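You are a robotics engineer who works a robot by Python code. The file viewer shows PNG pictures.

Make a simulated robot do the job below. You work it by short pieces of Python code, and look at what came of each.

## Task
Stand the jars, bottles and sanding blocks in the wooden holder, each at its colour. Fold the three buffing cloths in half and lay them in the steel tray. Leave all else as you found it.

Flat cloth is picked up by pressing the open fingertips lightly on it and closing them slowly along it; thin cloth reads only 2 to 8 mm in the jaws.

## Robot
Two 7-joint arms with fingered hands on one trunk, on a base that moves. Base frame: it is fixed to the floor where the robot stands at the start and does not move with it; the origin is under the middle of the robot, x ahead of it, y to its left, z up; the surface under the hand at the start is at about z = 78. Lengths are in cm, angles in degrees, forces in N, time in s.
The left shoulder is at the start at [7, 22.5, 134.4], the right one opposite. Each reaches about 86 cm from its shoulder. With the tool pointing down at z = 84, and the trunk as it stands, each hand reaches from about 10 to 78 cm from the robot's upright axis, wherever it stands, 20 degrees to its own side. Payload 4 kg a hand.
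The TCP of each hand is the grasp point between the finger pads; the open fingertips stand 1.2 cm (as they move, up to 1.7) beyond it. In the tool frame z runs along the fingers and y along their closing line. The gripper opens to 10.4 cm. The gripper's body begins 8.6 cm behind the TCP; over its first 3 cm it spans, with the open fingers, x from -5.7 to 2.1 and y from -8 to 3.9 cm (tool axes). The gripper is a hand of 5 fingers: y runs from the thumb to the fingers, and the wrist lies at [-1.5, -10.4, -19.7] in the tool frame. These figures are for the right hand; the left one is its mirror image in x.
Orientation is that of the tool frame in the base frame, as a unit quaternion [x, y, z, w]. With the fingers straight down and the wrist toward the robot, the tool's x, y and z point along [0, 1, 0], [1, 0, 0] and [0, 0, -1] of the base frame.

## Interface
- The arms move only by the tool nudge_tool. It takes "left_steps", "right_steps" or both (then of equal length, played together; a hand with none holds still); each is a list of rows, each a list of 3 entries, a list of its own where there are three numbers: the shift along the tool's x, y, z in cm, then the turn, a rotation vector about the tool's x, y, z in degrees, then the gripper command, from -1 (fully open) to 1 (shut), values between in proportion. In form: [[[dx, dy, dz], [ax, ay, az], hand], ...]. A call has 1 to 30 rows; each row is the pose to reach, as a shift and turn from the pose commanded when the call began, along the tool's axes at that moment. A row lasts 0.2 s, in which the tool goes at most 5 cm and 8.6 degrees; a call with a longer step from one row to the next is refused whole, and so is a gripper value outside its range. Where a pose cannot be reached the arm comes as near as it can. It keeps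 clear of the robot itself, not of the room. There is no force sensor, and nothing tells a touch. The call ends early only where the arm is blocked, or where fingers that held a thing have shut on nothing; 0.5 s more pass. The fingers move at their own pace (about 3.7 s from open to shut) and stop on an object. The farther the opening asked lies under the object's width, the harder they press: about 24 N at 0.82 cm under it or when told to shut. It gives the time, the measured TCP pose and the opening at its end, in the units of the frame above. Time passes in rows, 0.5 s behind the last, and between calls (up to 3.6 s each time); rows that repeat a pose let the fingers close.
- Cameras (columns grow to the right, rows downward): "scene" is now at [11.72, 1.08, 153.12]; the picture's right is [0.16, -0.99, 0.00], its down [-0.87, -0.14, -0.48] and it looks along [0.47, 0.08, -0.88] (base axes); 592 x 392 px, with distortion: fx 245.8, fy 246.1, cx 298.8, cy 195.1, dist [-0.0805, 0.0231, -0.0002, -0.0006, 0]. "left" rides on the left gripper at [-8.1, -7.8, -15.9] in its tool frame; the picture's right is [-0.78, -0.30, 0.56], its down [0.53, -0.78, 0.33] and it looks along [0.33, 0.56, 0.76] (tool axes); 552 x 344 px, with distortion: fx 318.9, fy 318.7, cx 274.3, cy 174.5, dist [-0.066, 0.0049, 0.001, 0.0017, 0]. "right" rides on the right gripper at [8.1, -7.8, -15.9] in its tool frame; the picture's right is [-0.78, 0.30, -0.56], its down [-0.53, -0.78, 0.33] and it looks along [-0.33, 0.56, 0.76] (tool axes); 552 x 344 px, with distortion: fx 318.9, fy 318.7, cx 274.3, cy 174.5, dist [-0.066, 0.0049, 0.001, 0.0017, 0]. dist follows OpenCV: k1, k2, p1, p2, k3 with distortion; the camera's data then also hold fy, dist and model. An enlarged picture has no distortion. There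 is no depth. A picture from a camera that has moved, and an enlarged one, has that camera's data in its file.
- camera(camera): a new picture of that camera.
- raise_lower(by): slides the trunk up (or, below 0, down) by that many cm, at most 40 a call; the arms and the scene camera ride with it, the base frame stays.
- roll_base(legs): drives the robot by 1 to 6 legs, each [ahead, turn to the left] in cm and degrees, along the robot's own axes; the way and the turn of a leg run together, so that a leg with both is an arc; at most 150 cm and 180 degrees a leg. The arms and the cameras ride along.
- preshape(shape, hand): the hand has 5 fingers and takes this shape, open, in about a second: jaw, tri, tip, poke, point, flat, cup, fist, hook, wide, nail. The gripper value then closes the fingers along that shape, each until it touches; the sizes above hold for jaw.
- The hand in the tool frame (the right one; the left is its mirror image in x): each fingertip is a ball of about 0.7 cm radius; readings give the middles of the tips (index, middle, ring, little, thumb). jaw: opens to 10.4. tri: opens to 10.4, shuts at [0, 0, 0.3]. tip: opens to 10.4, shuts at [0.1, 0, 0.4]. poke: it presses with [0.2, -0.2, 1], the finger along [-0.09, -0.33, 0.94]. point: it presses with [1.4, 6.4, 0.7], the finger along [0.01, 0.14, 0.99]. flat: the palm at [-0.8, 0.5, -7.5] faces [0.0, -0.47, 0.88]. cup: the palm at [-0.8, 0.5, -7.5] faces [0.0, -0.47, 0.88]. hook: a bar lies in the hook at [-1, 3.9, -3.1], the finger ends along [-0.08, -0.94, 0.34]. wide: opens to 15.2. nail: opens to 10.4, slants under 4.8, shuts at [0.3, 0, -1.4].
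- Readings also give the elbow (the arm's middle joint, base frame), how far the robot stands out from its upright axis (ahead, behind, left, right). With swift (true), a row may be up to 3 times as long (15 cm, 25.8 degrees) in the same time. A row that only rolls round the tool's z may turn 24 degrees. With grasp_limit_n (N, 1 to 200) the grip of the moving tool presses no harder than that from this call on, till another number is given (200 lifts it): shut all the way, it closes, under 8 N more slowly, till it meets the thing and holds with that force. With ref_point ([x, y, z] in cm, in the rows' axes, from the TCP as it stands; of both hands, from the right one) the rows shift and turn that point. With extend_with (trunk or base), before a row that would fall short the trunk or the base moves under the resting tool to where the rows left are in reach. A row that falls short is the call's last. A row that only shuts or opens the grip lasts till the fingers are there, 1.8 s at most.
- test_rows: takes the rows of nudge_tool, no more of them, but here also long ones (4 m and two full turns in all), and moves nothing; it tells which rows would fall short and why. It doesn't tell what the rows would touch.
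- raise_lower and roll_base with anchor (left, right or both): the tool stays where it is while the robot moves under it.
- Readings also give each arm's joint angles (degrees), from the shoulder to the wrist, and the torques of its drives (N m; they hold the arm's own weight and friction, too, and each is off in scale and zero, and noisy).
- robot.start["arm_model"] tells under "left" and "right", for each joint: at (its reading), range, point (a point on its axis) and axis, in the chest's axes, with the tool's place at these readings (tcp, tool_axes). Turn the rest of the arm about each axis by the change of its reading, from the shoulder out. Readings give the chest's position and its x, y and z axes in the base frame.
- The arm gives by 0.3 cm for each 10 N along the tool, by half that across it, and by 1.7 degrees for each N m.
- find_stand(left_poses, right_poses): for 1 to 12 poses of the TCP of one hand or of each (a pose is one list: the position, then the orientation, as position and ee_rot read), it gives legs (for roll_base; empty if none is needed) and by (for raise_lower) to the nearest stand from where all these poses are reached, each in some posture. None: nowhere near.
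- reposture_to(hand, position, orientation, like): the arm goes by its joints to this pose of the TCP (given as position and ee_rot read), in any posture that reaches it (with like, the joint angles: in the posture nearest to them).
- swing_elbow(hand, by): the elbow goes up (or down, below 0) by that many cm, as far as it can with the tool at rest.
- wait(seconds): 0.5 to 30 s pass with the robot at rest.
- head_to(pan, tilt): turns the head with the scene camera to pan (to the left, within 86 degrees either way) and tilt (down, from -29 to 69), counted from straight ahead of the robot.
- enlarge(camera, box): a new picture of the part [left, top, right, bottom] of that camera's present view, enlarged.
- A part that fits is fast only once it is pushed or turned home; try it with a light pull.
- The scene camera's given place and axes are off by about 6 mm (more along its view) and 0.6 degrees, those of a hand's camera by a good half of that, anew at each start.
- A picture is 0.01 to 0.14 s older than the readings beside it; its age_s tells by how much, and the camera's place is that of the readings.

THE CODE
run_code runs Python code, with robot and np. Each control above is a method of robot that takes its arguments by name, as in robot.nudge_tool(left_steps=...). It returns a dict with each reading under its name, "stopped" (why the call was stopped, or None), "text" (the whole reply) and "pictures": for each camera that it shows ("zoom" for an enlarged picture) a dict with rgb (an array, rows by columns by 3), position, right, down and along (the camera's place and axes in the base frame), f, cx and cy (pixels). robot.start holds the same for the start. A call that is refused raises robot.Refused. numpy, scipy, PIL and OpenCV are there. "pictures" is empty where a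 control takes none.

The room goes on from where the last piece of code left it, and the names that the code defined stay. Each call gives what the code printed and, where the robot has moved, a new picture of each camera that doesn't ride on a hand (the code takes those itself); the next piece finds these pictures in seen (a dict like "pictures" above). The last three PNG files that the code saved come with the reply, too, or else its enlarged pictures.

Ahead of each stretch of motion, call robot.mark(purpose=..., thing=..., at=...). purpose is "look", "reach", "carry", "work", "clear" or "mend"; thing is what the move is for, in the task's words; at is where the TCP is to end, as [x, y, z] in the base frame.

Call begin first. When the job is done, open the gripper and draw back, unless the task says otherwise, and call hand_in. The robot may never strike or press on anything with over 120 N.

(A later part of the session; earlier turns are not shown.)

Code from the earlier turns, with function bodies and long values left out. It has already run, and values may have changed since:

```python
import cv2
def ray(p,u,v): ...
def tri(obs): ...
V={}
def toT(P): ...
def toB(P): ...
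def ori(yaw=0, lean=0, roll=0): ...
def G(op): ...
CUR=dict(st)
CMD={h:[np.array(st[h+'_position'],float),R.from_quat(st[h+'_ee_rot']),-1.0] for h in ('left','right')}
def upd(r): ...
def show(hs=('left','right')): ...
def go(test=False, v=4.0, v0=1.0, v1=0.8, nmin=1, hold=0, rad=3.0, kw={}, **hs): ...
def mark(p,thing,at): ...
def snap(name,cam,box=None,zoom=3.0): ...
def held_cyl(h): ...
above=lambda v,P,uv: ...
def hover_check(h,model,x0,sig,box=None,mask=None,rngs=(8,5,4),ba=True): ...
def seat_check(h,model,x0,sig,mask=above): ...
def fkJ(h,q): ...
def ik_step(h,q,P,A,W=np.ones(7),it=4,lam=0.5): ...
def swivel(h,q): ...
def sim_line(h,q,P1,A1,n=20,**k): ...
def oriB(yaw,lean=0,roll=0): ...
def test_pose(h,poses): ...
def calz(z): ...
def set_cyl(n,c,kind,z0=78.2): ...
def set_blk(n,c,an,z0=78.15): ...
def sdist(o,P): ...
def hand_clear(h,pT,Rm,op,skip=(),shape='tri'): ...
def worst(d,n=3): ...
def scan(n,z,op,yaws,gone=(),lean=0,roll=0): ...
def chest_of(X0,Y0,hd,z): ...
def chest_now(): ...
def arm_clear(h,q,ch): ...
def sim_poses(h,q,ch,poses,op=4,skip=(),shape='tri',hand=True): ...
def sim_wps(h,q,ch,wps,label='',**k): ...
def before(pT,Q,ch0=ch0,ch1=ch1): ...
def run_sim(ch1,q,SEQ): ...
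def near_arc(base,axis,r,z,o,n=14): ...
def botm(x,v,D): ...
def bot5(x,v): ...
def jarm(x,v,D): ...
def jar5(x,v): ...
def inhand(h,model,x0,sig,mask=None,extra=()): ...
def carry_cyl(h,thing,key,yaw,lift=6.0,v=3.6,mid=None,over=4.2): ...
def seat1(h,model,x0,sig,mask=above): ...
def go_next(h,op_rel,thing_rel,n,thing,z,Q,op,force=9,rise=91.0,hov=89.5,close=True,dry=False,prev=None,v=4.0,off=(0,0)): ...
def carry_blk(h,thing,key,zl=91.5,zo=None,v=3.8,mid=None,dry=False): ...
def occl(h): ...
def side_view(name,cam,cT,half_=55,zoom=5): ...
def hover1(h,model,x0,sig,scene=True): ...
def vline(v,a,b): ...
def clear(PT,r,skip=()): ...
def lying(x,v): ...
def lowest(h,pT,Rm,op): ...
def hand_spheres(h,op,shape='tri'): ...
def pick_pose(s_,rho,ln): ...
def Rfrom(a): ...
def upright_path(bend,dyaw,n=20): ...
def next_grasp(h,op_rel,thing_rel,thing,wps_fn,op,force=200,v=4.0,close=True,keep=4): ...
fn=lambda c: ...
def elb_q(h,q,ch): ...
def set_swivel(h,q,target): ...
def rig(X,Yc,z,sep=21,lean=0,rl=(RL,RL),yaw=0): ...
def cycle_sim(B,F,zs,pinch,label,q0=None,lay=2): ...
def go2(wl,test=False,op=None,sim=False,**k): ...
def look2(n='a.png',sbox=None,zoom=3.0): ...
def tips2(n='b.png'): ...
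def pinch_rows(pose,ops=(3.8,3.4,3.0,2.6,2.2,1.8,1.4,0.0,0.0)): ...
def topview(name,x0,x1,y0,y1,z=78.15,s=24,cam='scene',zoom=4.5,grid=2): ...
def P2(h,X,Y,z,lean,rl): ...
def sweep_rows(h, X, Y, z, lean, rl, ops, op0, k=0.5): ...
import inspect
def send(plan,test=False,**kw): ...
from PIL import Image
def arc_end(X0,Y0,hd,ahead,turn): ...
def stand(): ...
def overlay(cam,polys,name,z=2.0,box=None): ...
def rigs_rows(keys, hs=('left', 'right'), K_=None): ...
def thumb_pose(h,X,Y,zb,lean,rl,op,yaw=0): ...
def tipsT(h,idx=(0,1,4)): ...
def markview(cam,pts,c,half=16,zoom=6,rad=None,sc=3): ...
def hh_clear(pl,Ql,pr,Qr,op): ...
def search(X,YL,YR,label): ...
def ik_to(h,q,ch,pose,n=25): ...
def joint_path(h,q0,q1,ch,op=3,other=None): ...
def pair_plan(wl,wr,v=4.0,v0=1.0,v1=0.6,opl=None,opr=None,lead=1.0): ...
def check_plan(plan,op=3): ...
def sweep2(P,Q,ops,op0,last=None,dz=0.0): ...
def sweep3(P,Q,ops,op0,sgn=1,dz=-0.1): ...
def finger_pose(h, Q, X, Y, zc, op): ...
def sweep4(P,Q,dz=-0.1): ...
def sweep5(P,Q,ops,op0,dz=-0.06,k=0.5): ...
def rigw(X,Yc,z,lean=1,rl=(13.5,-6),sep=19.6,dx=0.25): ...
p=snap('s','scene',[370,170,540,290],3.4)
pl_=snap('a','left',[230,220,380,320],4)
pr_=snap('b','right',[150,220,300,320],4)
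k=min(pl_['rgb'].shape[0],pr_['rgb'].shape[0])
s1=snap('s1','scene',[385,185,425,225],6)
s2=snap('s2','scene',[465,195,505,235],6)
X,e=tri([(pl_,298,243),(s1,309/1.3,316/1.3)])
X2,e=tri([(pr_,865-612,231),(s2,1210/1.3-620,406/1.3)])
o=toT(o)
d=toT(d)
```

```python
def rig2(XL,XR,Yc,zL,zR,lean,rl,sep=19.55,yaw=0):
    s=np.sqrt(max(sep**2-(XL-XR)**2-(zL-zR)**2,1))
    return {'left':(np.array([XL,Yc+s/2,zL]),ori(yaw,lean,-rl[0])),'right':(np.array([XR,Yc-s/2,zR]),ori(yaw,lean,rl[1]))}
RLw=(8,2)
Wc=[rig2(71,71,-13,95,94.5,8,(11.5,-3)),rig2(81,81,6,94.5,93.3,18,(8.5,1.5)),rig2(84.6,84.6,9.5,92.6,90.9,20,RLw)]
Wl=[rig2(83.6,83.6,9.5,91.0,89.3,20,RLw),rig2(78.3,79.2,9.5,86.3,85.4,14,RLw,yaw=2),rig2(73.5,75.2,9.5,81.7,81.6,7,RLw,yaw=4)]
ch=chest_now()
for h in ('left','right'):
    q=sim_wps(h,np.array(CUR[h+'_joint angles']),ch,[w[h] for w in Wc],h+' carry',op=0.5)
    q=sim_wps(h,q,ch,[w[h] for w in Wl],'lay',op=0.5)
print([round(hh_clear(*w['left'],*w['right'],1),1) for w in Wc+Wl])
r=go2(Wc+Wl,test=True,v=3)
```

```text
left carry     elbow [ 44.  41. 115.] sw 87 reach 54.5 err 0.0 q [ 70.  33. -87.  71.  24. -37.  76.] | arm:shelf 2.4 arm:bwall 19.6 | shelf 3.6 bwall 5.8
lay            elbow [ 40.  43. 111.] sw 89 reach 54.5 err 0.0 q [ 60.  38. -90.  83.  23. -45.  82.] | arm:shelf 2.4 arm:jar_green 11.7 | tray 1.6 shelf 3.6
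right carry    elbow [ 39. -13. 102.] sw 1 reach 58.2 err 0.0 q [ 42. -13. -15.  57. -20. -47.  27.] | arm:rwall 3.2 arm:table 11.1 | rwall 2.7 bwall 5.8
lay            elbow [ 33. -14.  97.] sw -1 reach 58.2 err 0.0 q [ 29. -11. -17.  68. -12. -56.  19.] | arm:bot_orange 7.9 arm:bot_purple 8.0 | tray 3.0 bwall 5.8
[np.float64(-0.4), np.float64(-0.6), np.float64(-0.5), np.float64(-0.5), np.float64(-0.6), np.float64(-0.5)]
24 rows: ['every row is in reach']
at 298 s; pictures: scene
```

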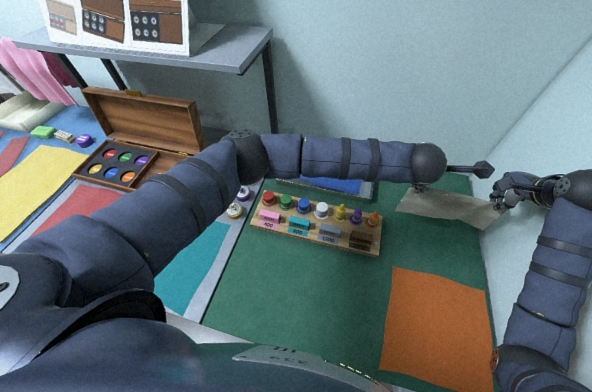

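```python
RLw=(6.5,5.5)
Wc=[rig2(71,71,-13,95,94.5,8,(11.5,-1.5)),rig2(81,81,5.5,94.6,93.3,18,(7.5,4)),rig2(84.4,84.4,9.2,93.0,91.4,20,RLw)]
print([round(hh_clear(*w['left'],*w['right'],1),1) for w in Wc])
r=go2(Wc,test=True,sim=True,v=3.2)
if 'every row is in reach' in r['text']:
    r=go2(Wc,v=3.2);show();look2('l2.png')
    p=snap('s','scene',[240,90,420,215],3.2);Image.fromarray(cv2.resize(p['rgb'],None,fx=1.8,fy=1.8,interpolation=cv2.INTER_CUBIC)).save('s.png')
```

```text
[np.float64(-0.2), np.float64(-0.4), np.float64(-0.4)]
right          elbow [ 39. -13. 101.] sw -1 reach 57.5 err 0.0 q [ 41. -13. -13.  60. -17. -47.  25.] | arm:rwall 3.2 arm:table 11.1 | rwall 2.7 bwall 5.9
left           elbow [ 44.  40. 115.] sw 87 reach 54.1 err 0.0 q [ 71.  33. -88.  72.  24. -39.  76.] | arm:shelf 2.5 arm:bwall 19.8 | shelf 3.9 bwall 6.2
18 rows: ['every row is in reach']
left T [84.41 18.93 92.97] yaw/lean/roll [-0.29 20.06 -6.57] err [ 0.01 -0.01 -0.03] open 0.0 elbowT [ 43.79  40.49 114.8 ] q [70.4, 32.6, -87.2, 71.9, 24.0, -38.9, 75.0]
right T [84.35 -0.52 91.43] yaw/lean/roll [ 0.14 19.97  5.26] err [-0.05  0.02  0.03] open 0.7 elbowT [ 41.19 -19.31 103.1 ] q [47.2, 0.0, -38.6, 59.9, -4.5, -50.1, 44.9]
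t 301.7 chest [  9.2    2.22 124.42] stopped None
at 302 s; pictures: scene, l2.png, s.png
```

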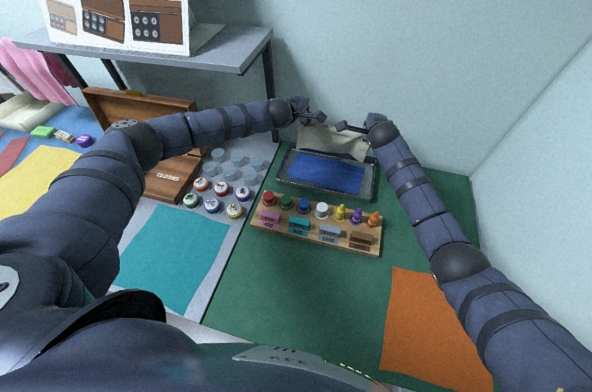

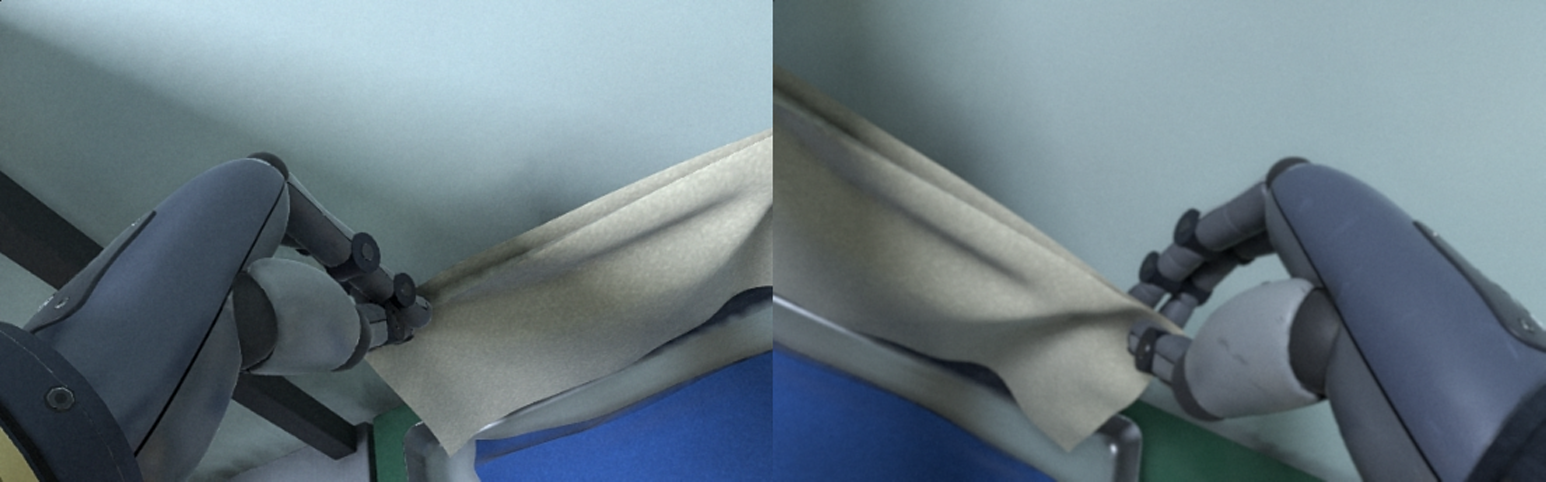

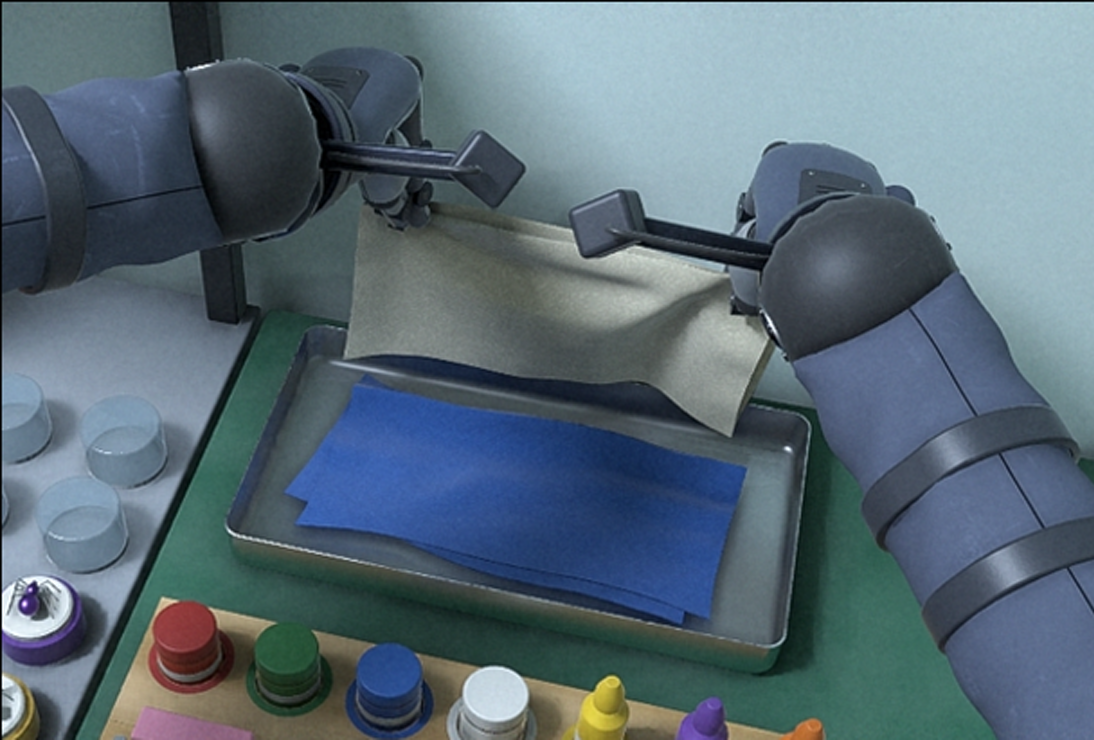

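```python
ps_=V['s']
a=snap('a','left',[270,270,380,344],4);b=snap('b','right',[150,260,280,344],4)
k=min(a['rgb'].shape[0],b['rgb'].shape[0]);Image.fromarray(np.hstack([a['rgb'][:k],b['rgb'][:k]])).save('a.png');print(a['rgb'].shape)
def raw(cam):
    p=robot.camera(camera=cam)['pictures'][cam];return p
def undist_ray(cam,u,v):
    p=raw(cam);Kc=np.array([[p['f'],0,p['cx']],[0,p.get('fy',p['f']),p['cy']],[0,0,1]]);x,y=cv2.undistortPoints(np.array([[[u,v]]],float),Kc,np.array(p['dist']))[0,0];return x,y
def obs_raw(vn,cam,u,v):
    x,y=undist_ray(cam,u,v);p=V[vn];return (p,p['f']*x+p['cx'],p['f']*y+p['cy'])
X,e=tri([obs_raw('a','left',450/1.4,456/1.4),(ps_,344/1.8,358/1.8)]);print('near left',toT(X).round(2),e)
X,e=tri([obs_raw('b','right',(1068-773)/1.4,451/1.4),(ps_,731/1.8,436/1.8)]);print('near right',toT(X).round(2),e)
X,e=tri([obs_raw('b','right',(993-773)/1.4,372/1.4),(ps_,645/1.8,381/1.8)]);print('flute',toT(X).round(2),e)
```

```text
(359, 572, 3)
near left [83.44 22.23 81.56] [0.02, 0.02]
near right [83.2  -1.79 81.4 ] [0.04, 0.04]
flute [84.58  3.8  83.23] [0.02, 0.02]
at 303 s; pictures: a.png
```

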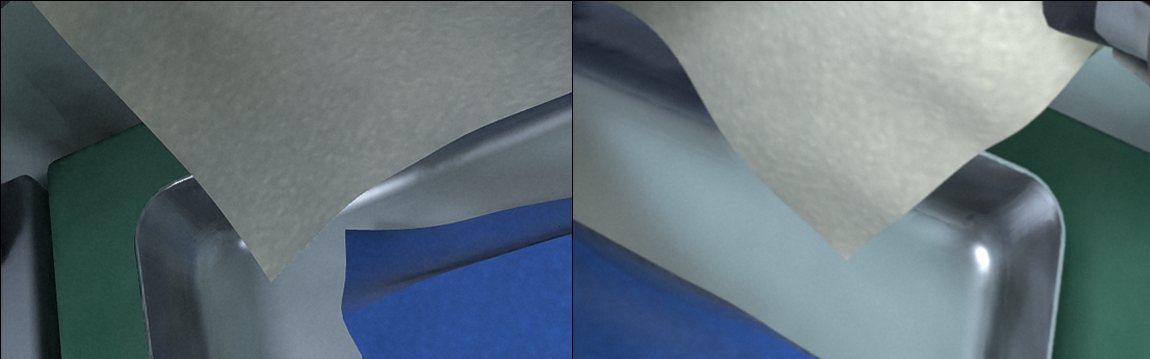

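```python
Wl=[rig2(84.5,84.5,9.0,91.0,89.5,20,(8.5,0.5)),rig2(78.8,79.5,9.0,85.8,85.0,14,(11,-1),yaw=1.5),rig2(73.5,74.7,9.0,81.7,81.6,7,(12,-1.5),yaw=3)]
for w in Wl: w['rad']=1.5
print([round(hh_clear(*w['left'],*w['right'],1),1) for w in Wl])
r=go2(Wl,test=True,sim=True,v=1.6,v0=0.6,v1=0.5)
if 'every row is in reach' in r['text']:
    r=go2(Wl,v=1.6,v0=0.6,v1=0.5);show();look2('l2.png');topview('tv.png',64,90,-9,28,z=79.0,s=30,zoom=6,grid=1)
```

```text
[np.float64(-0.7), np.float64(-0.3), np.float64(-0.1)]
right          elbow [ 37. -21.  99.] sw 29 reach 58.3 err 0.0 q [ 37.   3. -43.  69.  -2. -61.  40.] | arm:bot_orange 8.2 arm:bot_purple 8.3 | tray 2.5 bot_purple 5.8
left           elbow [ 40.  44. 111.] sw 88 reach 54.7 err 0.0 q [ 59.  39. -88.  83.  24. -40.  82.] | arm:shelf 2.5 arm:jar_red 11.4 | tray 1.8 shelf 3.8
14 rows: ['every row is in reach']
left T [73.52 18.79 81.66] yaw/lean/roll [  2.88   7.2  -12.21] err [ 0.02  0.03 -0.04] open 0.0 elbowT [ 39.77  43.56 110.7 ] q [59.4, 38.9, -88.7, 82.5, 23.9, -39.9, 82.8]
right T [74.73 -0.69 81.62] yaw/lean/roll [ 2.74  7.27 -1.41] err [0.03 0.07 0.02] open 0.7 elbowT [ 36.87 -20.76  98.8 ] q [36.8, 2.8, -43.1, 68.7, -2.4, -60.5, 40.9]
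t 306.0 chest [  9.2    2.26 124.4 ] stopped None
at 306 s; pictures: scene, l2.png, tv.png
```

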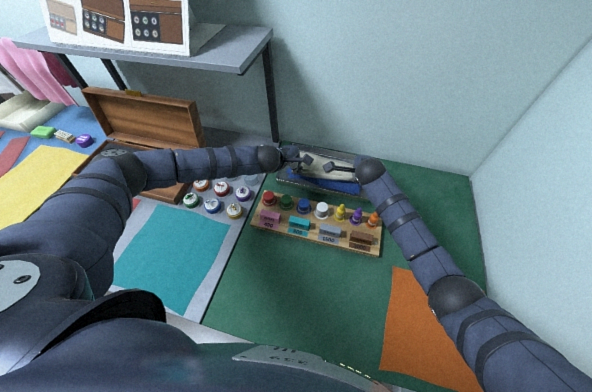

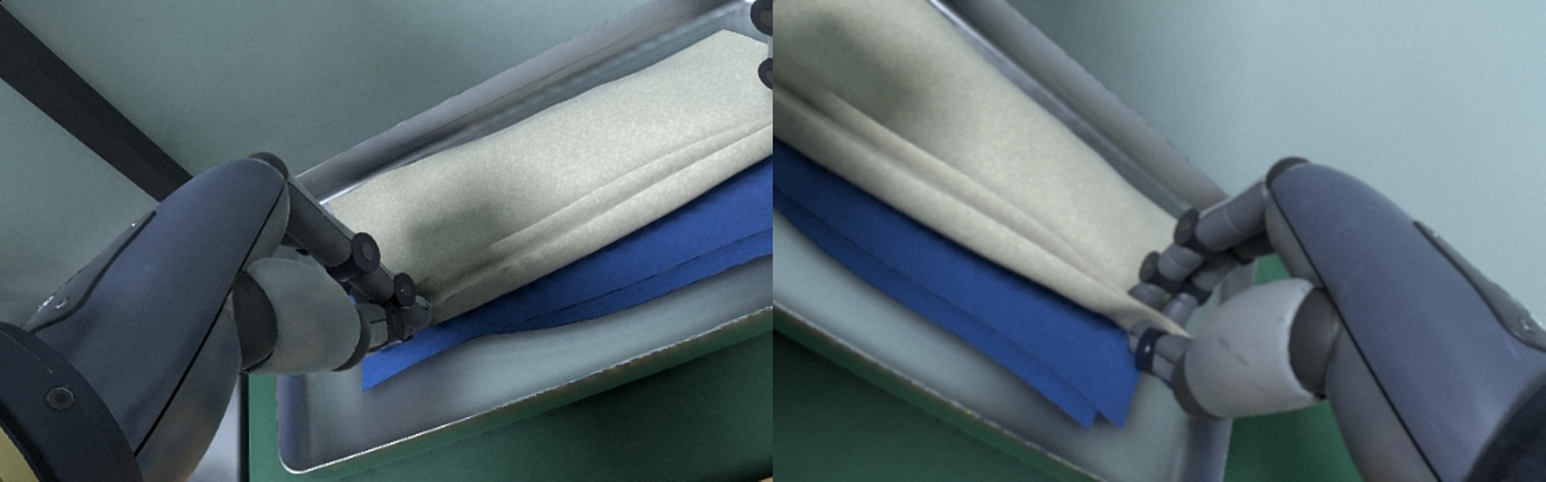

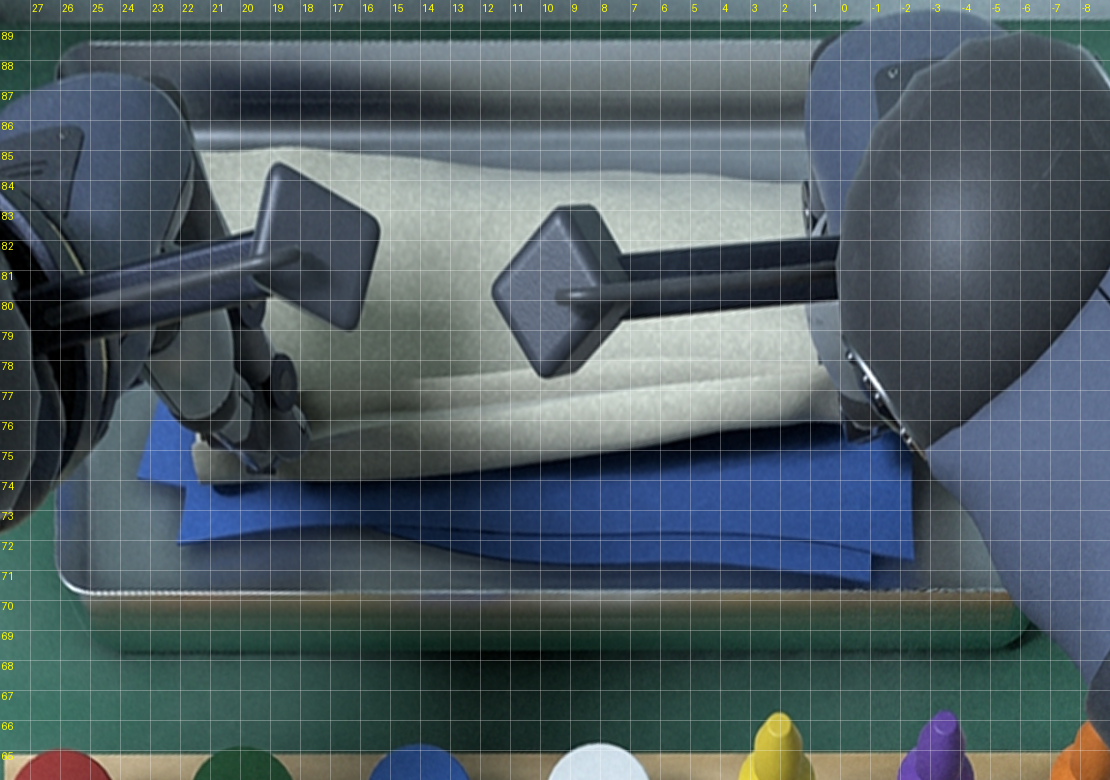

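```python
a=snap('a','left',[200,0,552,170],3.2);Image.fromarray(a['rgb']).save('a.png')
b=snap('b','right',[0,0,340,200],3.2);Image.fromarray(b['rgb']).save('b.png')
```

```text
at 306 s; pictures: a.png, b.png
```

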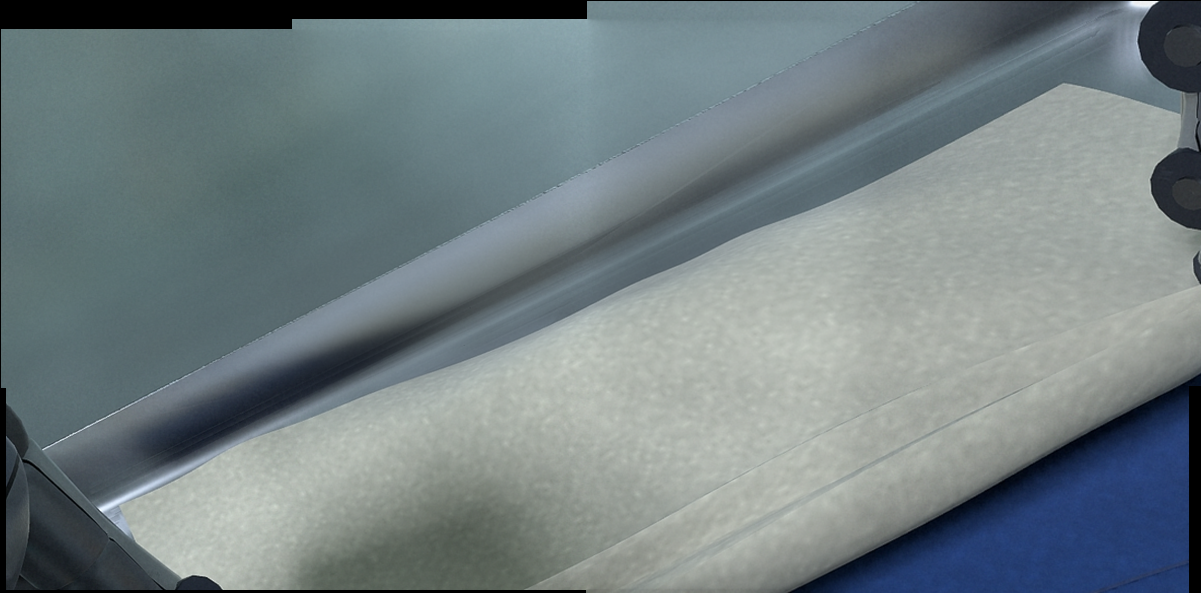

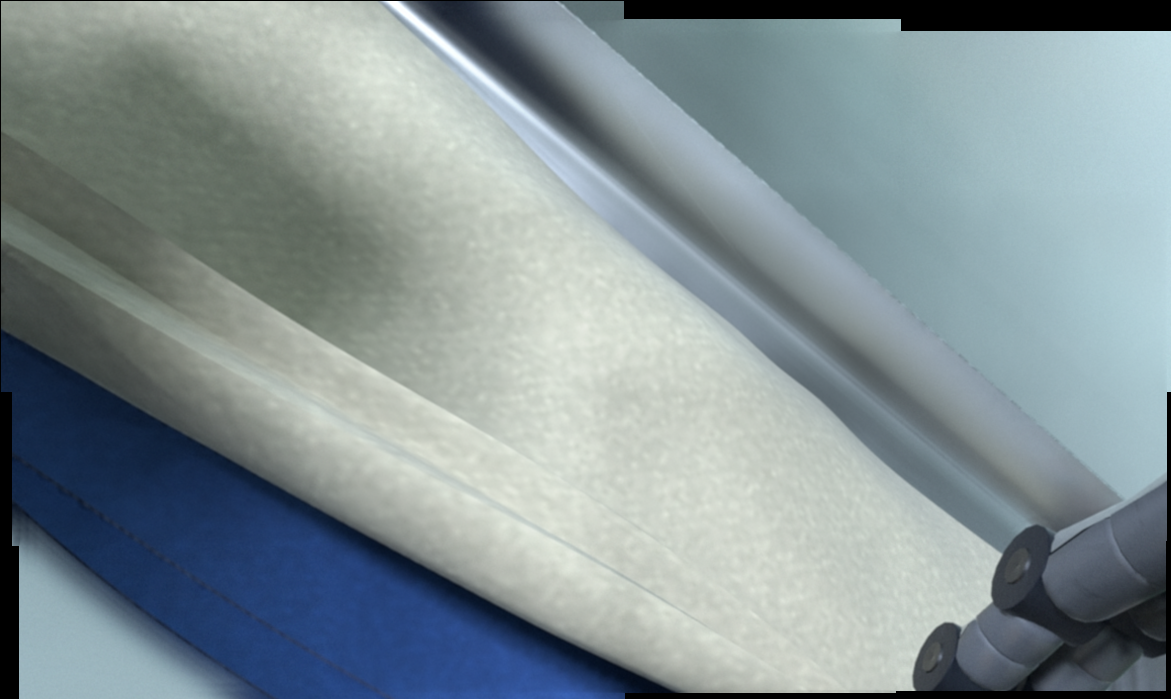

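```python
KL=[(73.25,81.6,6),(72.95,81.5,5),(72.55,81.45,3.5),(72.1,81.5,2),(71.6,81.9,1),(71.2,82.7,0),(71.1,84.0,0),(71.3,85.6,0),(71.5,86.5,0)]
KR=[(74.45,81.5,6),(74.05,81.4,5),(73.5,81.3,3.5),(72.85,81.3,2),(72.1,81.6,1),(71.5,82.3,0),(71.2,83.7,0),(71.3,85.5,0),(71.5,86.5,0)]
plan={'left':([(toB([x,18.76,z]),ori(3-0.35*i,l,-12)) for i,(x,z,l) in enumerate(KL)],[G(1.8)]*9),'right':([(toB([x,-0.76,z]),ori(3-0.35*i,l,-1.5)) for i,(x,z,l) in enumerate(KR)],[G(1.8)]*9)}
r=check_plan(plan,op=1.8)
mark('clear','white buffing cloth',[71.5,9,86.5])
if 'every row is in reach' in r['text']:
    r=send(plan);show();look2('l2.png');topview('tv.png',64,90,-9,28,z=79.3,s=30,zoom=6,grid=1)
```

```text
left elbow [ 40.  45. 115.] reach 50.7 err 0.0 [ 68.  43. -92.  89.  44. -44.  70.] | arm:shelf 6.8 arm:jar_red 11.5 | tray 0.4 holder 4.5 jar_green 4.6
right elbow [ 38. -21.  99.] reach 55.1 err 0.0 [ 38.   3. -41.  79.   2. -78.  39.] | arm:bot_orange 8.3 arm:bot_purple 8.4 | tray 0.6 holder 4.8 bot_purple 4.8
hh [-0.1 -0.   0.   0.1  0.1  0.2  0.1  0.1  0. ]
9 rows: ['every row is in reach']
left T [71.52 18.81 86.51] yaw/lean/roll [  0.     0.06 -11.9 ] err [0.02 0.05 0.01] open 1.86 elbowT [ 40.33  45.49 115.  ] q [68.5, 42.9, -92.1, 89.0, 43.8, -43.8, 69.8]
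right T [71.51 -0.67 86.5 ] yaw/lean/roll [ 0.36  0.1  -1.56] err [0.01 0.09 0.  ] open 1.76 elbowT [ 37.4  -20.65  99.2 ] q [37.9, 2.5, -40.6, 78.8, 1.9, -78.2, 38.6]
t 308.2 chest [  9.2    2.27 124.37] stopped None
at 308 s; pictures: scene, l2.png, tv.png
```

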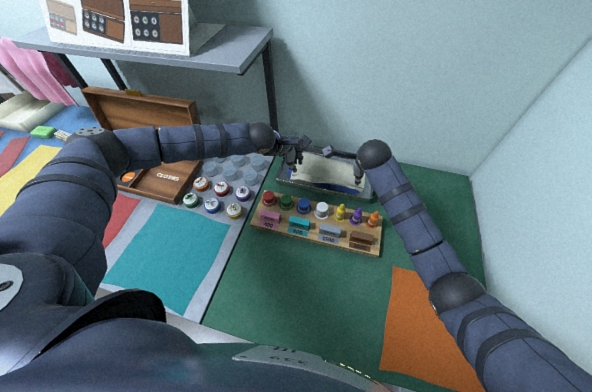

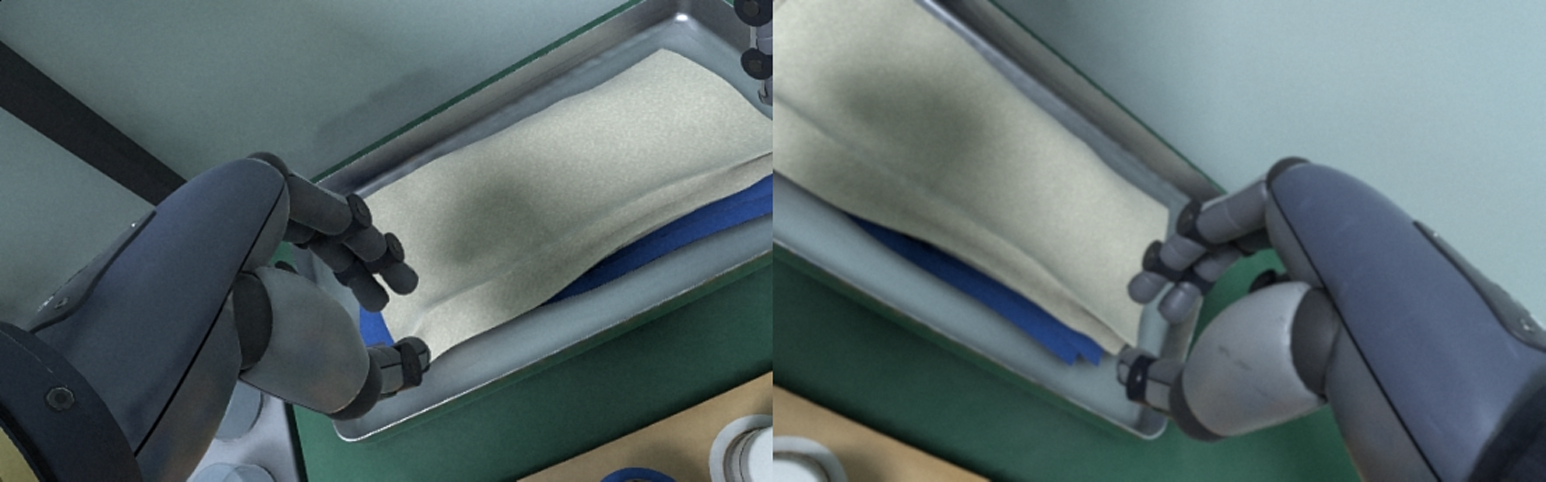

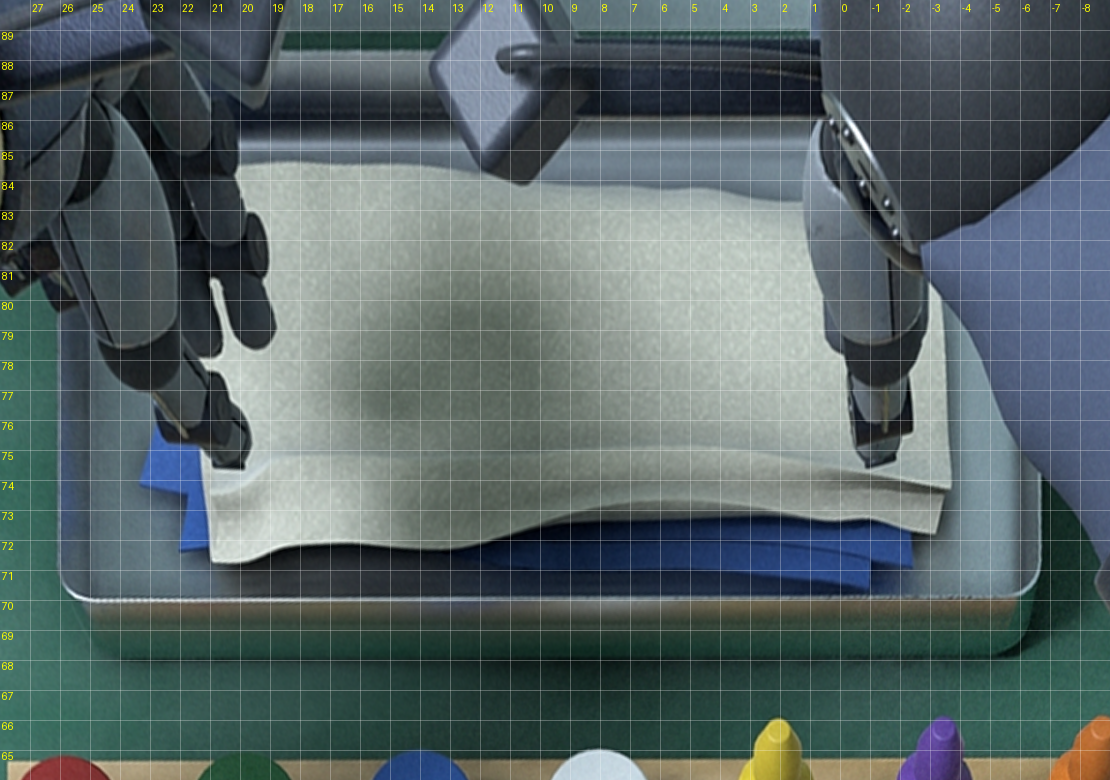

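```python
ch=chest_now();q0=np.array(CUR['right_joint angles']);ql0=np.array(CUR['left_joint angles'])
OL=(np.array([37.4,-16.6,79.3]),ori(-2.5,1.2,-13.5));OR=(np.array([36.7,-36.4,79.3]),ori(-2,0.5,-6))
for back in (0,6,10):
    c2=chest_of(9.2-back,2.27,-0.54,124.35);print('back',back)
    qq=set_swivel('right',ik_to('right',np.array([4.2,16.1,11.8,97.3,17.8,-66.4,-11.9]),c2,OR),14)
    d,e,dd=arm_clear('right',qq,c2);print(' right',qq.round(),e.round(),worst(d,2),round(dd,1))
    for sw in (40,60):
        qq=set_swivel('left',ik_to('left',np.array([52.7,-5.9,-90.9,68.7,15.0,-63.5,94.9]),c2,OL),sw)
        d,e,dd=arm_clear('left',qq,c2);print(' left',sw,qq.round(),e.round(),worst(d,2),round(dd,1))
def pose7(p): return [float(x) for x in np.r_[toB(p[0]),p[1].as_quat()]]
r=robot.find_stand(left_poses=[pose7(OL),pose7((OL[0]+[-2.5,0,0],OL[1]))],right_poses=[pose7(OR),pose7((OR[0]+[-2.5,0,0],OR[1]))]);print(r['text'])
wl=[(np.array([66,5,93.]),ori(-1,1,-13)),(np.array([48,-12,92.]),OL[1]),(OL[0]+[0,0,4],OL[1]),OL,(OL[0]+[-2.6,0,0],OL[1])]
r=go(left=wl,test=True)
```

```text
back 0
 right [-25. -13.  43. 129.  29. -71. -44.] [  4. -14.  94.] rwall 2.3 table 9.5 31.3
 left 40 [ 31.  -4. -98.  98.  -8. -91. 103.] [33. 20. 96.] table 11.4 holder 17.9 44.9
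 left 60 [  45.   -8. -110.   98.    5.  -92.  118.] [ 39.  18. 101.] table 14.6 blk_pink 17.2 44.9
back 6
 right [-21.  -2.  33. 124.  23. -69. -31.] [ -0. -20.  93.] rwall 2.3 table 8.2 33.7
 left 40 [ 32.  -3. -90.  94.  -6. -85.  96.] [28. 21. 97.] table 11.8 holder 22.3 46.7
 left 60 [  46.   -4. -103.   94.    5.  -85.  111.] [ 34.  20. 101.] table 14.6 blk_pink 21.0 46.7
back 10
 right [-16.   3.  28. 119.  20. -69. -25.] [ -1. -23.  92.] rwall 2.3 table 7.5 35.8
 left 40 [ 33.  -3. -85.  90.  -5. -80.  91.] [24. 21. 97.] table 12.2 holder 25.3 48.3
 left 60 [ 47.  -3. -99.  90.   6. -80. 106.] [ 30.  21. 102.] table 14.6 holder 23.9 48.3
legs: []
by: 0.0
21 rows: ['left hand would fall short: row 8, 9, 10, 11, 12, 13, 14, 15, 16, 17, 18, 19, 20, 21 (row 8: the arm would meet the other arm; short by 3.4 cm and 0.0 degrees; another posture of the arm reaches the last pose; with extend_with the robot looks for a place from which the rows are in reach)']
at 308 s; pictures: scene
```

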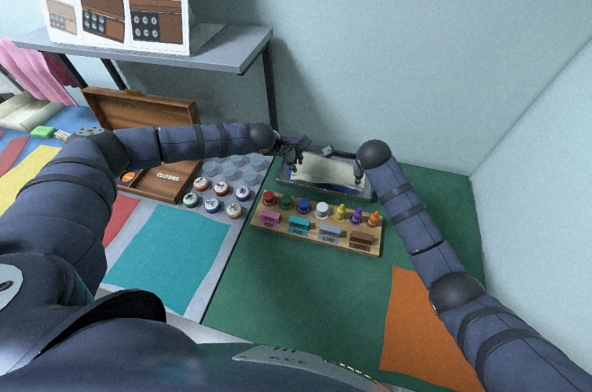

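```python
HR=(np.array([39.5,-32.5,88.]),ori(-2,0.5,-6))
base=ik_to('right',np.array([4.2,16.1,11.8,97.3,17.8,-66.4,-11.9]),ch,HR)
for sw in (20,30,40,50):
    q1=set_swivel('right',base,sw);print('swivel',sw,q1.round(1),elb_q('right',q1,ch).round())
    q=sim_wps('right',q1,ch,[(OR[0]+[0,0,3],OR[1]),OR,(OR[0]+[-2.6,0,0],OR[1])],' pinch',op=5)
    q=sim_wps('right',q,ch,[(np.array([37,-36,84.]),OR[1]),(np.array([46,-35,91.]),OR[1]),(np.array([54,-34.5,94.5]),OR[1]),(np.array([67,-30,94.5]),OR[1])],' lift',op=0.5)
q1=set_swivel('right',base,30)
joint_path('right',q0,q1,ch,op=2,other=(toT(CMD['left'][0]),CMD['left'][1]))
```

```text
swivel 20 [-27.    1.7  29.5 143.4  21.9 -81.7 -17.5] [  3. -22.  94.]
 pinch         elbow [ -4. -21.  98.] sw 39 reach 30.9 err 0.0 q [-39.  -1.  35. 130.  33. -60. -30.] | arm:rwall 2.3 arm:table 9.5 | rwall 1.4 holder 23.5
 lift          elbow [ 31. -28.  96.] sw 10 reach 42.6 err 0.0 q [ 25.  13.   4. 104.   8. -92.  -4.] | arm:rwall 2.3 arm:table 7.8 | rwall 1.4 bwall 21.4
swivel 30 [-31.3   9.7  26.1 143.4  22.6 -78.   -8.5] [  1. -27.  96.]
 pinch         elbow [ -6. -25. 100.] sw 49 reach 30.9 err 0.0 q [-44.   6.  30. 130.  32. -54. -21.] | arm:rwall 2.3 arm:table 11.1 | rwall 1.4 holder 23.5
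 lift          elbow [ 31. -31.  97.] sw 18 reach 42.6 err 0.0 q [ 25.  19.  -1. 104.  13. -90.   3.] | arm:rwall 2.3 arm:table 9.4 | rwall 1.4 bwall 21.4
swivel 40 [-35.   17.7  23.3 143.4  22.8 -74.4   0.3] [ -1. -31.  98.]
 pinch         elbow [ -7. -29. 102.] sw 59 reach 30.9 err 0.0 q [-48.  14.  26. 130.  29. -50. -11.] | arm:rwall 2.3 arm:table 13.1 | rwall 1.4 holder 23.5
 lift          elbow [ 30. -34.  98.] sw 27 reach 42.6 err 0.0 q [ 25.  25.  -7. 104.  18. -89.  10.] | arm:rwall -1.6 arm:table 11.6 | rwall 1.4 bwall 21.4
swivel 50 [-38.9  26.7  20.7 143.4  22.3 -70.5  10.1] [ -1. -36. 101.]
 pinch         elbow [ -7. -33. 104.] sw 69 reach 30.9 err 0.0 q [-52.  22.  23. 130.  25. -46.   0.] | arm:rwall 0.8 arm:table 15.7 | rwall 1.4 holder 23.5
 lift          elbow [ 30. -38. 100.] sw 35 reach 42.6 err 0.0 q [ 26.  32. -13. 104.  22. -86.  16.] | arm:rwall -5.8 arm:table 14.8 | rwall 1.4 bwall 21.4
   [71.5 -0.7 86.6] [ 0.  0. -2.] elbow [ 37. -21.  99.] bot_orange 13.4 | tray 4.5 bot_purple 6.2 hh -0.1
   [67.1 -2.7 84.7] [ 1. -3.  7.] elbow [ 32. -22.  96.] table 10.9 | bot_purple 1.5 tray 2.4 hh 5.2
   [62.8 -7.1 83.5] [ 1. -4. 12.] elbow [ 26. -23.  93.] table 8.3 | bot_orange -1.2 holder 2.2 hh 12.2
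   [ 58.1 -13.2  82.8] [-1. -4. 13.] elbow [ 20. -24.  92.] table 7.0 | holder 2.5 bot_orange 3.1 hh 20.1
   [ 52.4 -20.1  83. ] [-3. -2. 11.] elbow [ 13. -25.  92.] table 7.0 | holder 8.6 blk_brown 10.7 hh 28.1
   [ 46.  -26.9  84.7] [-3. -0.  4.] elbow [  7. -26.  93.] table 8.4 | rwall 8.6 holder 15.9 hh 35.6
   [ 39.5 -32.5  88. ] [-2.  0. -6.] elbow [  1. -27.  96.] rwall 6.2 | rwall 5.3 holder 24.0 hh 42.0
at 308 s; pictures: none, as the robot has not moved
```

```python
HR=(np.array([63,-32.5,89.]),ori(-1,0.5,-6))
base=ik_to('right',np.array([16.8,14.3,6.5,96.8,11.8,-76.8,-7.6]),ch,HR)
for sw in (8,12):
    q1=set_swivel('right',base,sw);print('swivel',sw,q1.round(1),elb_q('right',q1,ch).round())
    joint_path('right',q0,q1,ch,op=2,other=(toT(CMD['left'][0]),CMD['left'][1]))
    q=sim_wps('right',q1,ch,[(np.array([46,-35,85.]),OR[1]),(OR[0]+[0,0,3],OR[1]),OR,(OR[0]+[-2.6,0,0],OR[1])],' pinch',op=5)
    q=sim_wps('right',q,ch,[(np.array([37,-36,84.]),OR[1]),(np.array([46,-35,91.]),OR[1]),(np.array([54,-34.5,94.5]),OR[1]),(np.array([67,-30,94.5]),OR[1])],' lift',op=0.5)
```

```text
swivel 8 [ 14.2  10.8  11.5 107.1   9.3 -85.  -10.5] [ 26. -27.  94.]
   [71.5 -0.7 86.6] [ 0.  0. -2.] elbow [ 37. -21.  99.] bot_orange 13.4 | tray 4.5 bot_purple 6.2 hh -0.1
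   [71.2 -4.4 87.1] [ 1. -1.  0.] elbow [ 36. -22.  98.] table 13.3 | tray 5.0 bot_purple 6.2 hh 4.1
   [70.6 -9.  87.5] [ 1. -2.  1.] elbow [ 34. -23.  97.] table 12.1 | tray 5.5 bot_orange 5.8 hh 9.0
   [ 69.7 -14.3  87.8] [ 1. -1.  1.] elbow [ 32. -24.  96.] table 11.0 | bot_orange 7.8 holder 8.5 hh 14.2
   [ 68.2 -20.1  88.1] [ 1. -1. -0.] elbow [ 30. -25.  95.] table 10.1 | holder 11.9 bot_orange 12.0 hh 19.8
   [ 66.  -26.2  88.4] [-0. -0. -2.] elbow [ 28. -26.  94.] table 9.4 | rwall 10.9 holder 16.6 hh 25.4
   [ 63.  -32.5  89. ] [-1.  0. -6.] elbow [ 26. -27.  94.] rwall 6.1 | rwall 5.3 bot_orange 20.9 hh 31.1
 pinch         elbow [ -4. -22.  98.] sw 42 reach 41.3 err 0.0 q [-41.   1.  33. 130.  33. -58. -27.] | arm:rwall 2.3 arm:table 7.3 | rwall 1.4 bot_orange 20.9
 lift          elbow [ 31. -29.  96.] sw 12 reach 42.6 err 0.0 q [ 25.  15.   3. 104.   9. -91.  -2.] | arm:rwall 2.3 arm:table 8.2 | rwall 1.4 bwall 21.4
swivel 12 [ 13.6  13.8   9.1 107.1  11.3 -84.4  -7.2] [ 25. -29.  94.]
   [71.5 -0.7 86.6] [ 0.  0. -2.] elbow [ 37. -21.  99.] bot_orange 13.4 | tray 4.5 bot_purple 6.2 hh -0.1
   [71.1 -4.6 86.8] [ 1. -1.  0.] elbow [ 36. -22.  98.] table 13.2 | tray 4.6 bot_purple 6.0 hh 4.3
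   [70.4 -9.3 87. ] [ 1. -2.  1.] elbow [ 34. -23.  97.] table 12.1 | tray 5.1 bot_orange 5.5 hh 9.2
   [ 69.4 -14.6  87.2] [ 0. -2.  1.] elbow [ 32. -25.  96.] table 11.0 | bot_orange 7.7 holder 8.1 hh 14.5
   [ 67.9 -20.4  87.6] [ 0. -1. -0.] elbow [ 30. -26.  95.] table 10.2 | holder 11.8 bot_orange 12.1 hh 20.0
   [ 65.7 -26.4  88.1] [-0. -0. -2.] elbow [ 28. -27.  94.] rwall 9.1 | rwall 10.8 holder 16.6 hh 25.6
   [ 63.  -32.5  89. ] [-1.  0. -6.] elbow [ 25. -29.  94.] rwall 6.1 | rwall 5.3 bot_orange 20.9 hh 31.1
 pinch         elbow [ -5. -24.  99.] sw 47 reach 41.3 err 0.0 q [-43.   5.  31. 130.  32. -56. -23.] | arm:rwall 2.3 arm:table 7.7 | rwall 1.4 bot_orange 20.9
 lift          elbow [ 31. -30.  97.] sw 16 reach 42.6 err 0.0 q [ 25.  18.   0. 104.  12. -91.   1.] | arm:rwall 2.3 arm:table 8.9 | rwall 1.4 bwall 21.4
at 308 s; pictures: none, as the robot has not moved
```

```python
q1=set_swivel('right',base,11)
mark('reach','orange buffing cloth',OR[0])
r=robot.reposture_to(hand='right',position=[float(x) for x in toB(HR[0])],orientation=[float(x) for x in HR[1].as_quat()],like=[float(x) for x in q1]);upd(r)
CMD['right'][0]=toB(HR[0]);CMD['right'][1]=HR[1];show()
topview('to.png',20,54,-44,-8,z=78.15,s=28,zoom=4,grid=1)
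topview('tv.png',66,90,-9,28,z=79.3,s=30,zoom=6,grid=1)
```

```text
left T [71.52 18.79 86.46] yaw/lean/roll [  0.     0.06 -11.9 ] err [ 0.02  0.03 -0.04] open 1.86 elbowT [ 40.31  45.4  114.9 ] q [68.4, 42.9, -92.1, 88.9, 43.7, -43.8, 69.9]
right T [ 62.98 -32.55  88.95] yaw/lean/roll [-0.79  0.5  -5.73] err [-0.02 -0.05 -0.05] open 1.76 elbowT [ 25.24 -28.8   93.8 ] q [13.5, 14.1, 9.1, 107.0, 11.8, -84.3, -7.2]
t 310.2 chest [  9.19   2.24 124.4 ] stopped None
at 310 s; pictures: scene, to.png, tv.png
```

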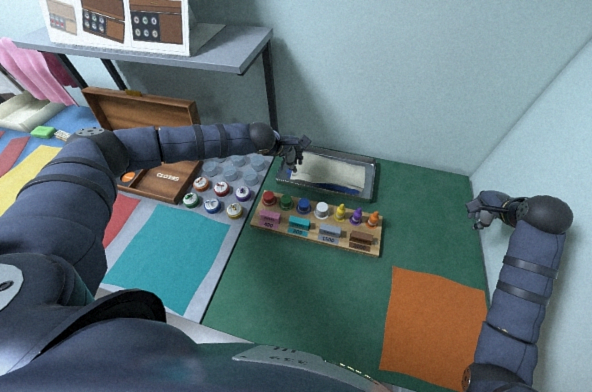

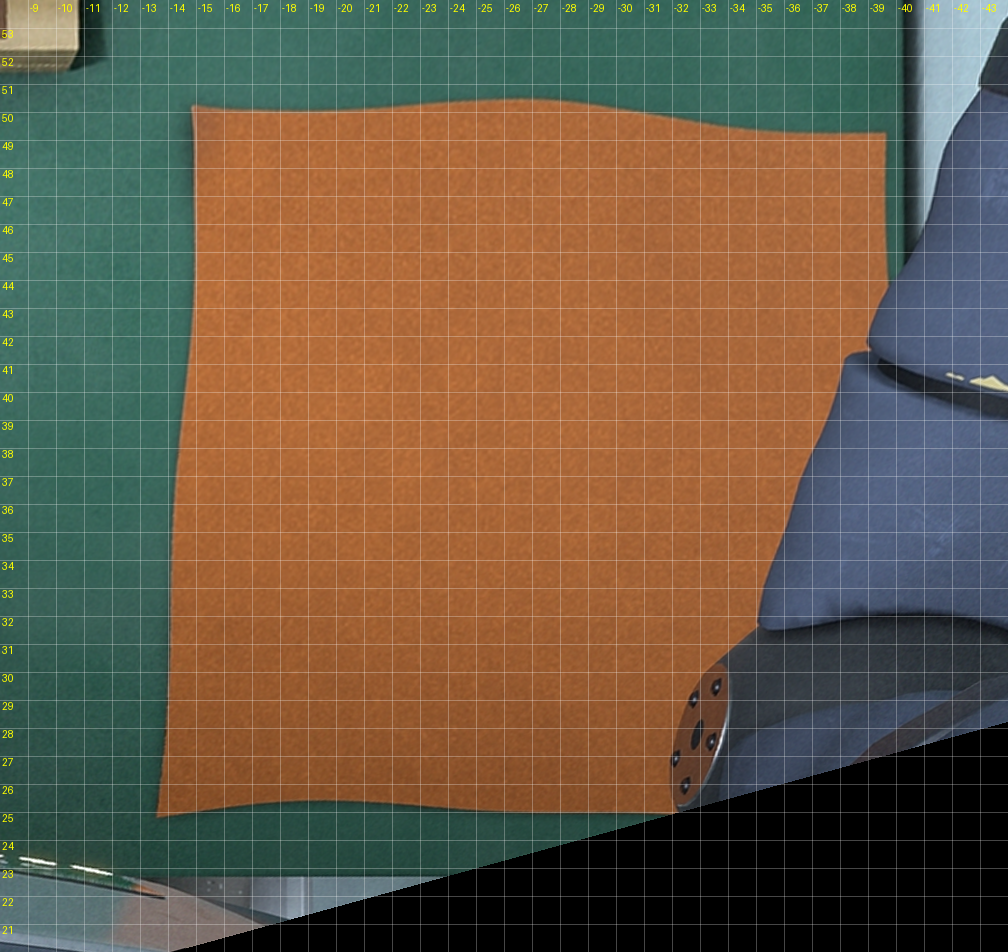

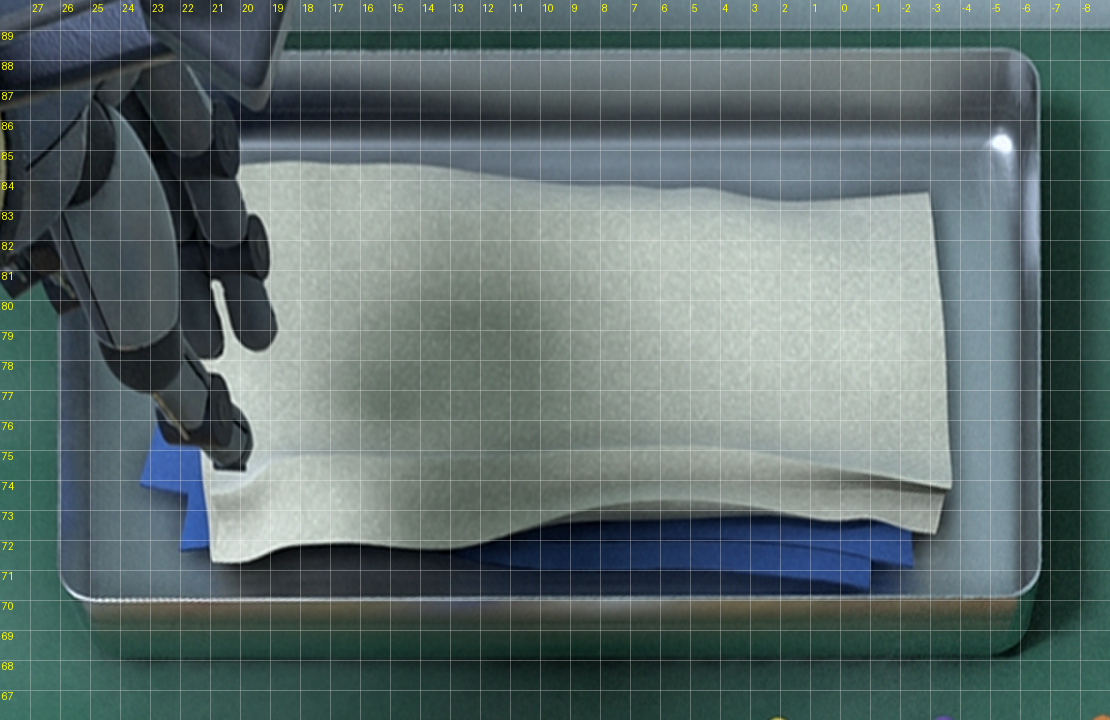

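```python
QL=ori(-2.6,1.0,-11);QR=ori(-2.2,0.4,-3.2)
PL=np.array([37.6,-16.55,79.14]);PR=np.array([36.8,-36.15,79.03])
print(hh_clear(PL,QL,PR,QR,5),worst(hand_clear('right',PR,QR,5),1))
wl=[(np.array([66,14,90.5]),ori(-1,0.5,-11.5),4),(np.array([47,-7,90.]),QL,6),(PL+[0.3,0,5],QL,2.5),(PL+[0,0,1.3],QL)]
wr=[(np.array([46,-35,86.]),QR,5),(PR+[0.2,0,4],QR,2.5),(PR+[0,0,1.3],QR)]
plan=pair_plan(wl,wr,v=4.2,opl=5.0,opr=5.0,lead=1.12);r=check_plan(plan,op=5)
```

```text
-0.5400490244291198 rwall 1.2
left elbow [ 39.  18. 102.] reach 47.7 err 0.0 [  47.   -9. -109.   99.    8.  -95.  116.] | arm:shelf 7.3 arm:table 16.0 | bot_yellow 2.9 bot_purple 4.3 tray 4.9
right elbow [ -2. -24.  97.] reach 40.9 err 0.0 [-37.   5.  32. 130.  33. -63. -22.] | arm:rwall 1.7 arm:table 7.8 | rwall 1.2 bot_orange 21.0 holder 22.3
hh [30.6 29.8 28.8 27.2 24.9 22.4 19.8 17.3 14.8 12.4 10.   7.7  5.9  4.4  2.9  1.3  0.4 -0.  -0.3 -0.5]
20 rows: ['every row is in reach']
at 310 s; pictures: scene
```

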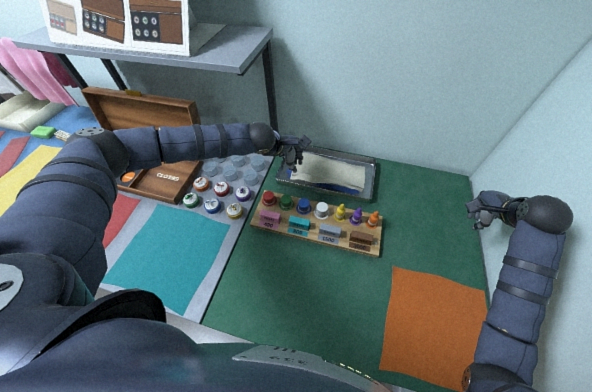

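```python
QL=ori(-2.6,1.0,-12)
wl=[(np.array([66,14,91.]),ori(-1,0.5,-12),4),(np.array([47,-7,90.]),QL,6),(PL+[0.3,0,5],QL,2.5),(PL+[0,0,1.3],QL)]
plan=pair_plan(wl,wr,v=4.2,opl=5.0,opr=5.0,lead=1.12);r=check_plan(plan,op=5)
mark('reach','orange buffing cloth',PL)
if 'every row is in reach' in r['text']:
    r=send(plan);show();print(tipsT('left').round(2),tipsT('right').round(2))
    look2('l2.png');topview('tv.png',66,90,-9,28,z=79.3,s=30,zoom=6,grid=1)
```

```text
left elbow [ 39.  18. 102.] reach 47.7 err 0.0 [  47.   -8. -109.   99.    7.  -94.  117.] | arm:shelf 7.2 arm:table 15.9 | bot_yellow 3.0 bot_purple 4.5 tray 5.0
right elbow [ -2. -24.  97.] reach 40.9 err 0.0 [-37.   5.  32. 130.  33. -63. -22.] | arm:rwall 1.7 arm:table 7.8 | rwall 1.2 bot_orange 21.0 holder 22.3
hh [30.6 29.9 29.  27.5 25.3 22.8 20.3 17.8 15.3 12.9 10.4  8.2  6.3  4.7  3.3  1.7  0.7  0.3  0.  -0.2]
20 rows: ['every row is in reach']
left T [ 37.59 -16.54  80.47] yaw/lean/roll [ -2.33   0.54 -12.  ] err [-0.01  0.01  0.03] open 4.97 elbowT [33.68 19.67 96.6 ] q [32.4, -4.9, -97.0, 99.3, -6.2, -94.2, 101.4]
right T [ 36.8  -36.19  80.29] yaw/lean/roll [-2.4   0.19 -3.18] err [-0.   -0.04 -0.04] open 4.89 elbowT [ -3.76 -28.39  99.1 ] q [-41.1, 12.8, 28.2, 129.9, 31.8, -57.9, -12.6]
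t 314.7 chest [  9.19   2.22 124.34] stopped None
[[ 40.75 -17.63  80.31]
 [ 40.81 -15.91  79.95]
 [ 34.26 -16.54  80.09]] [[ 40.01 -35.49  79.9 ]
 [ 39.92 -37.27  79.91]
 [ 33.55 -36.07  80.04]]
at 315 s; pictures: scene, l2.png, tv.png
```

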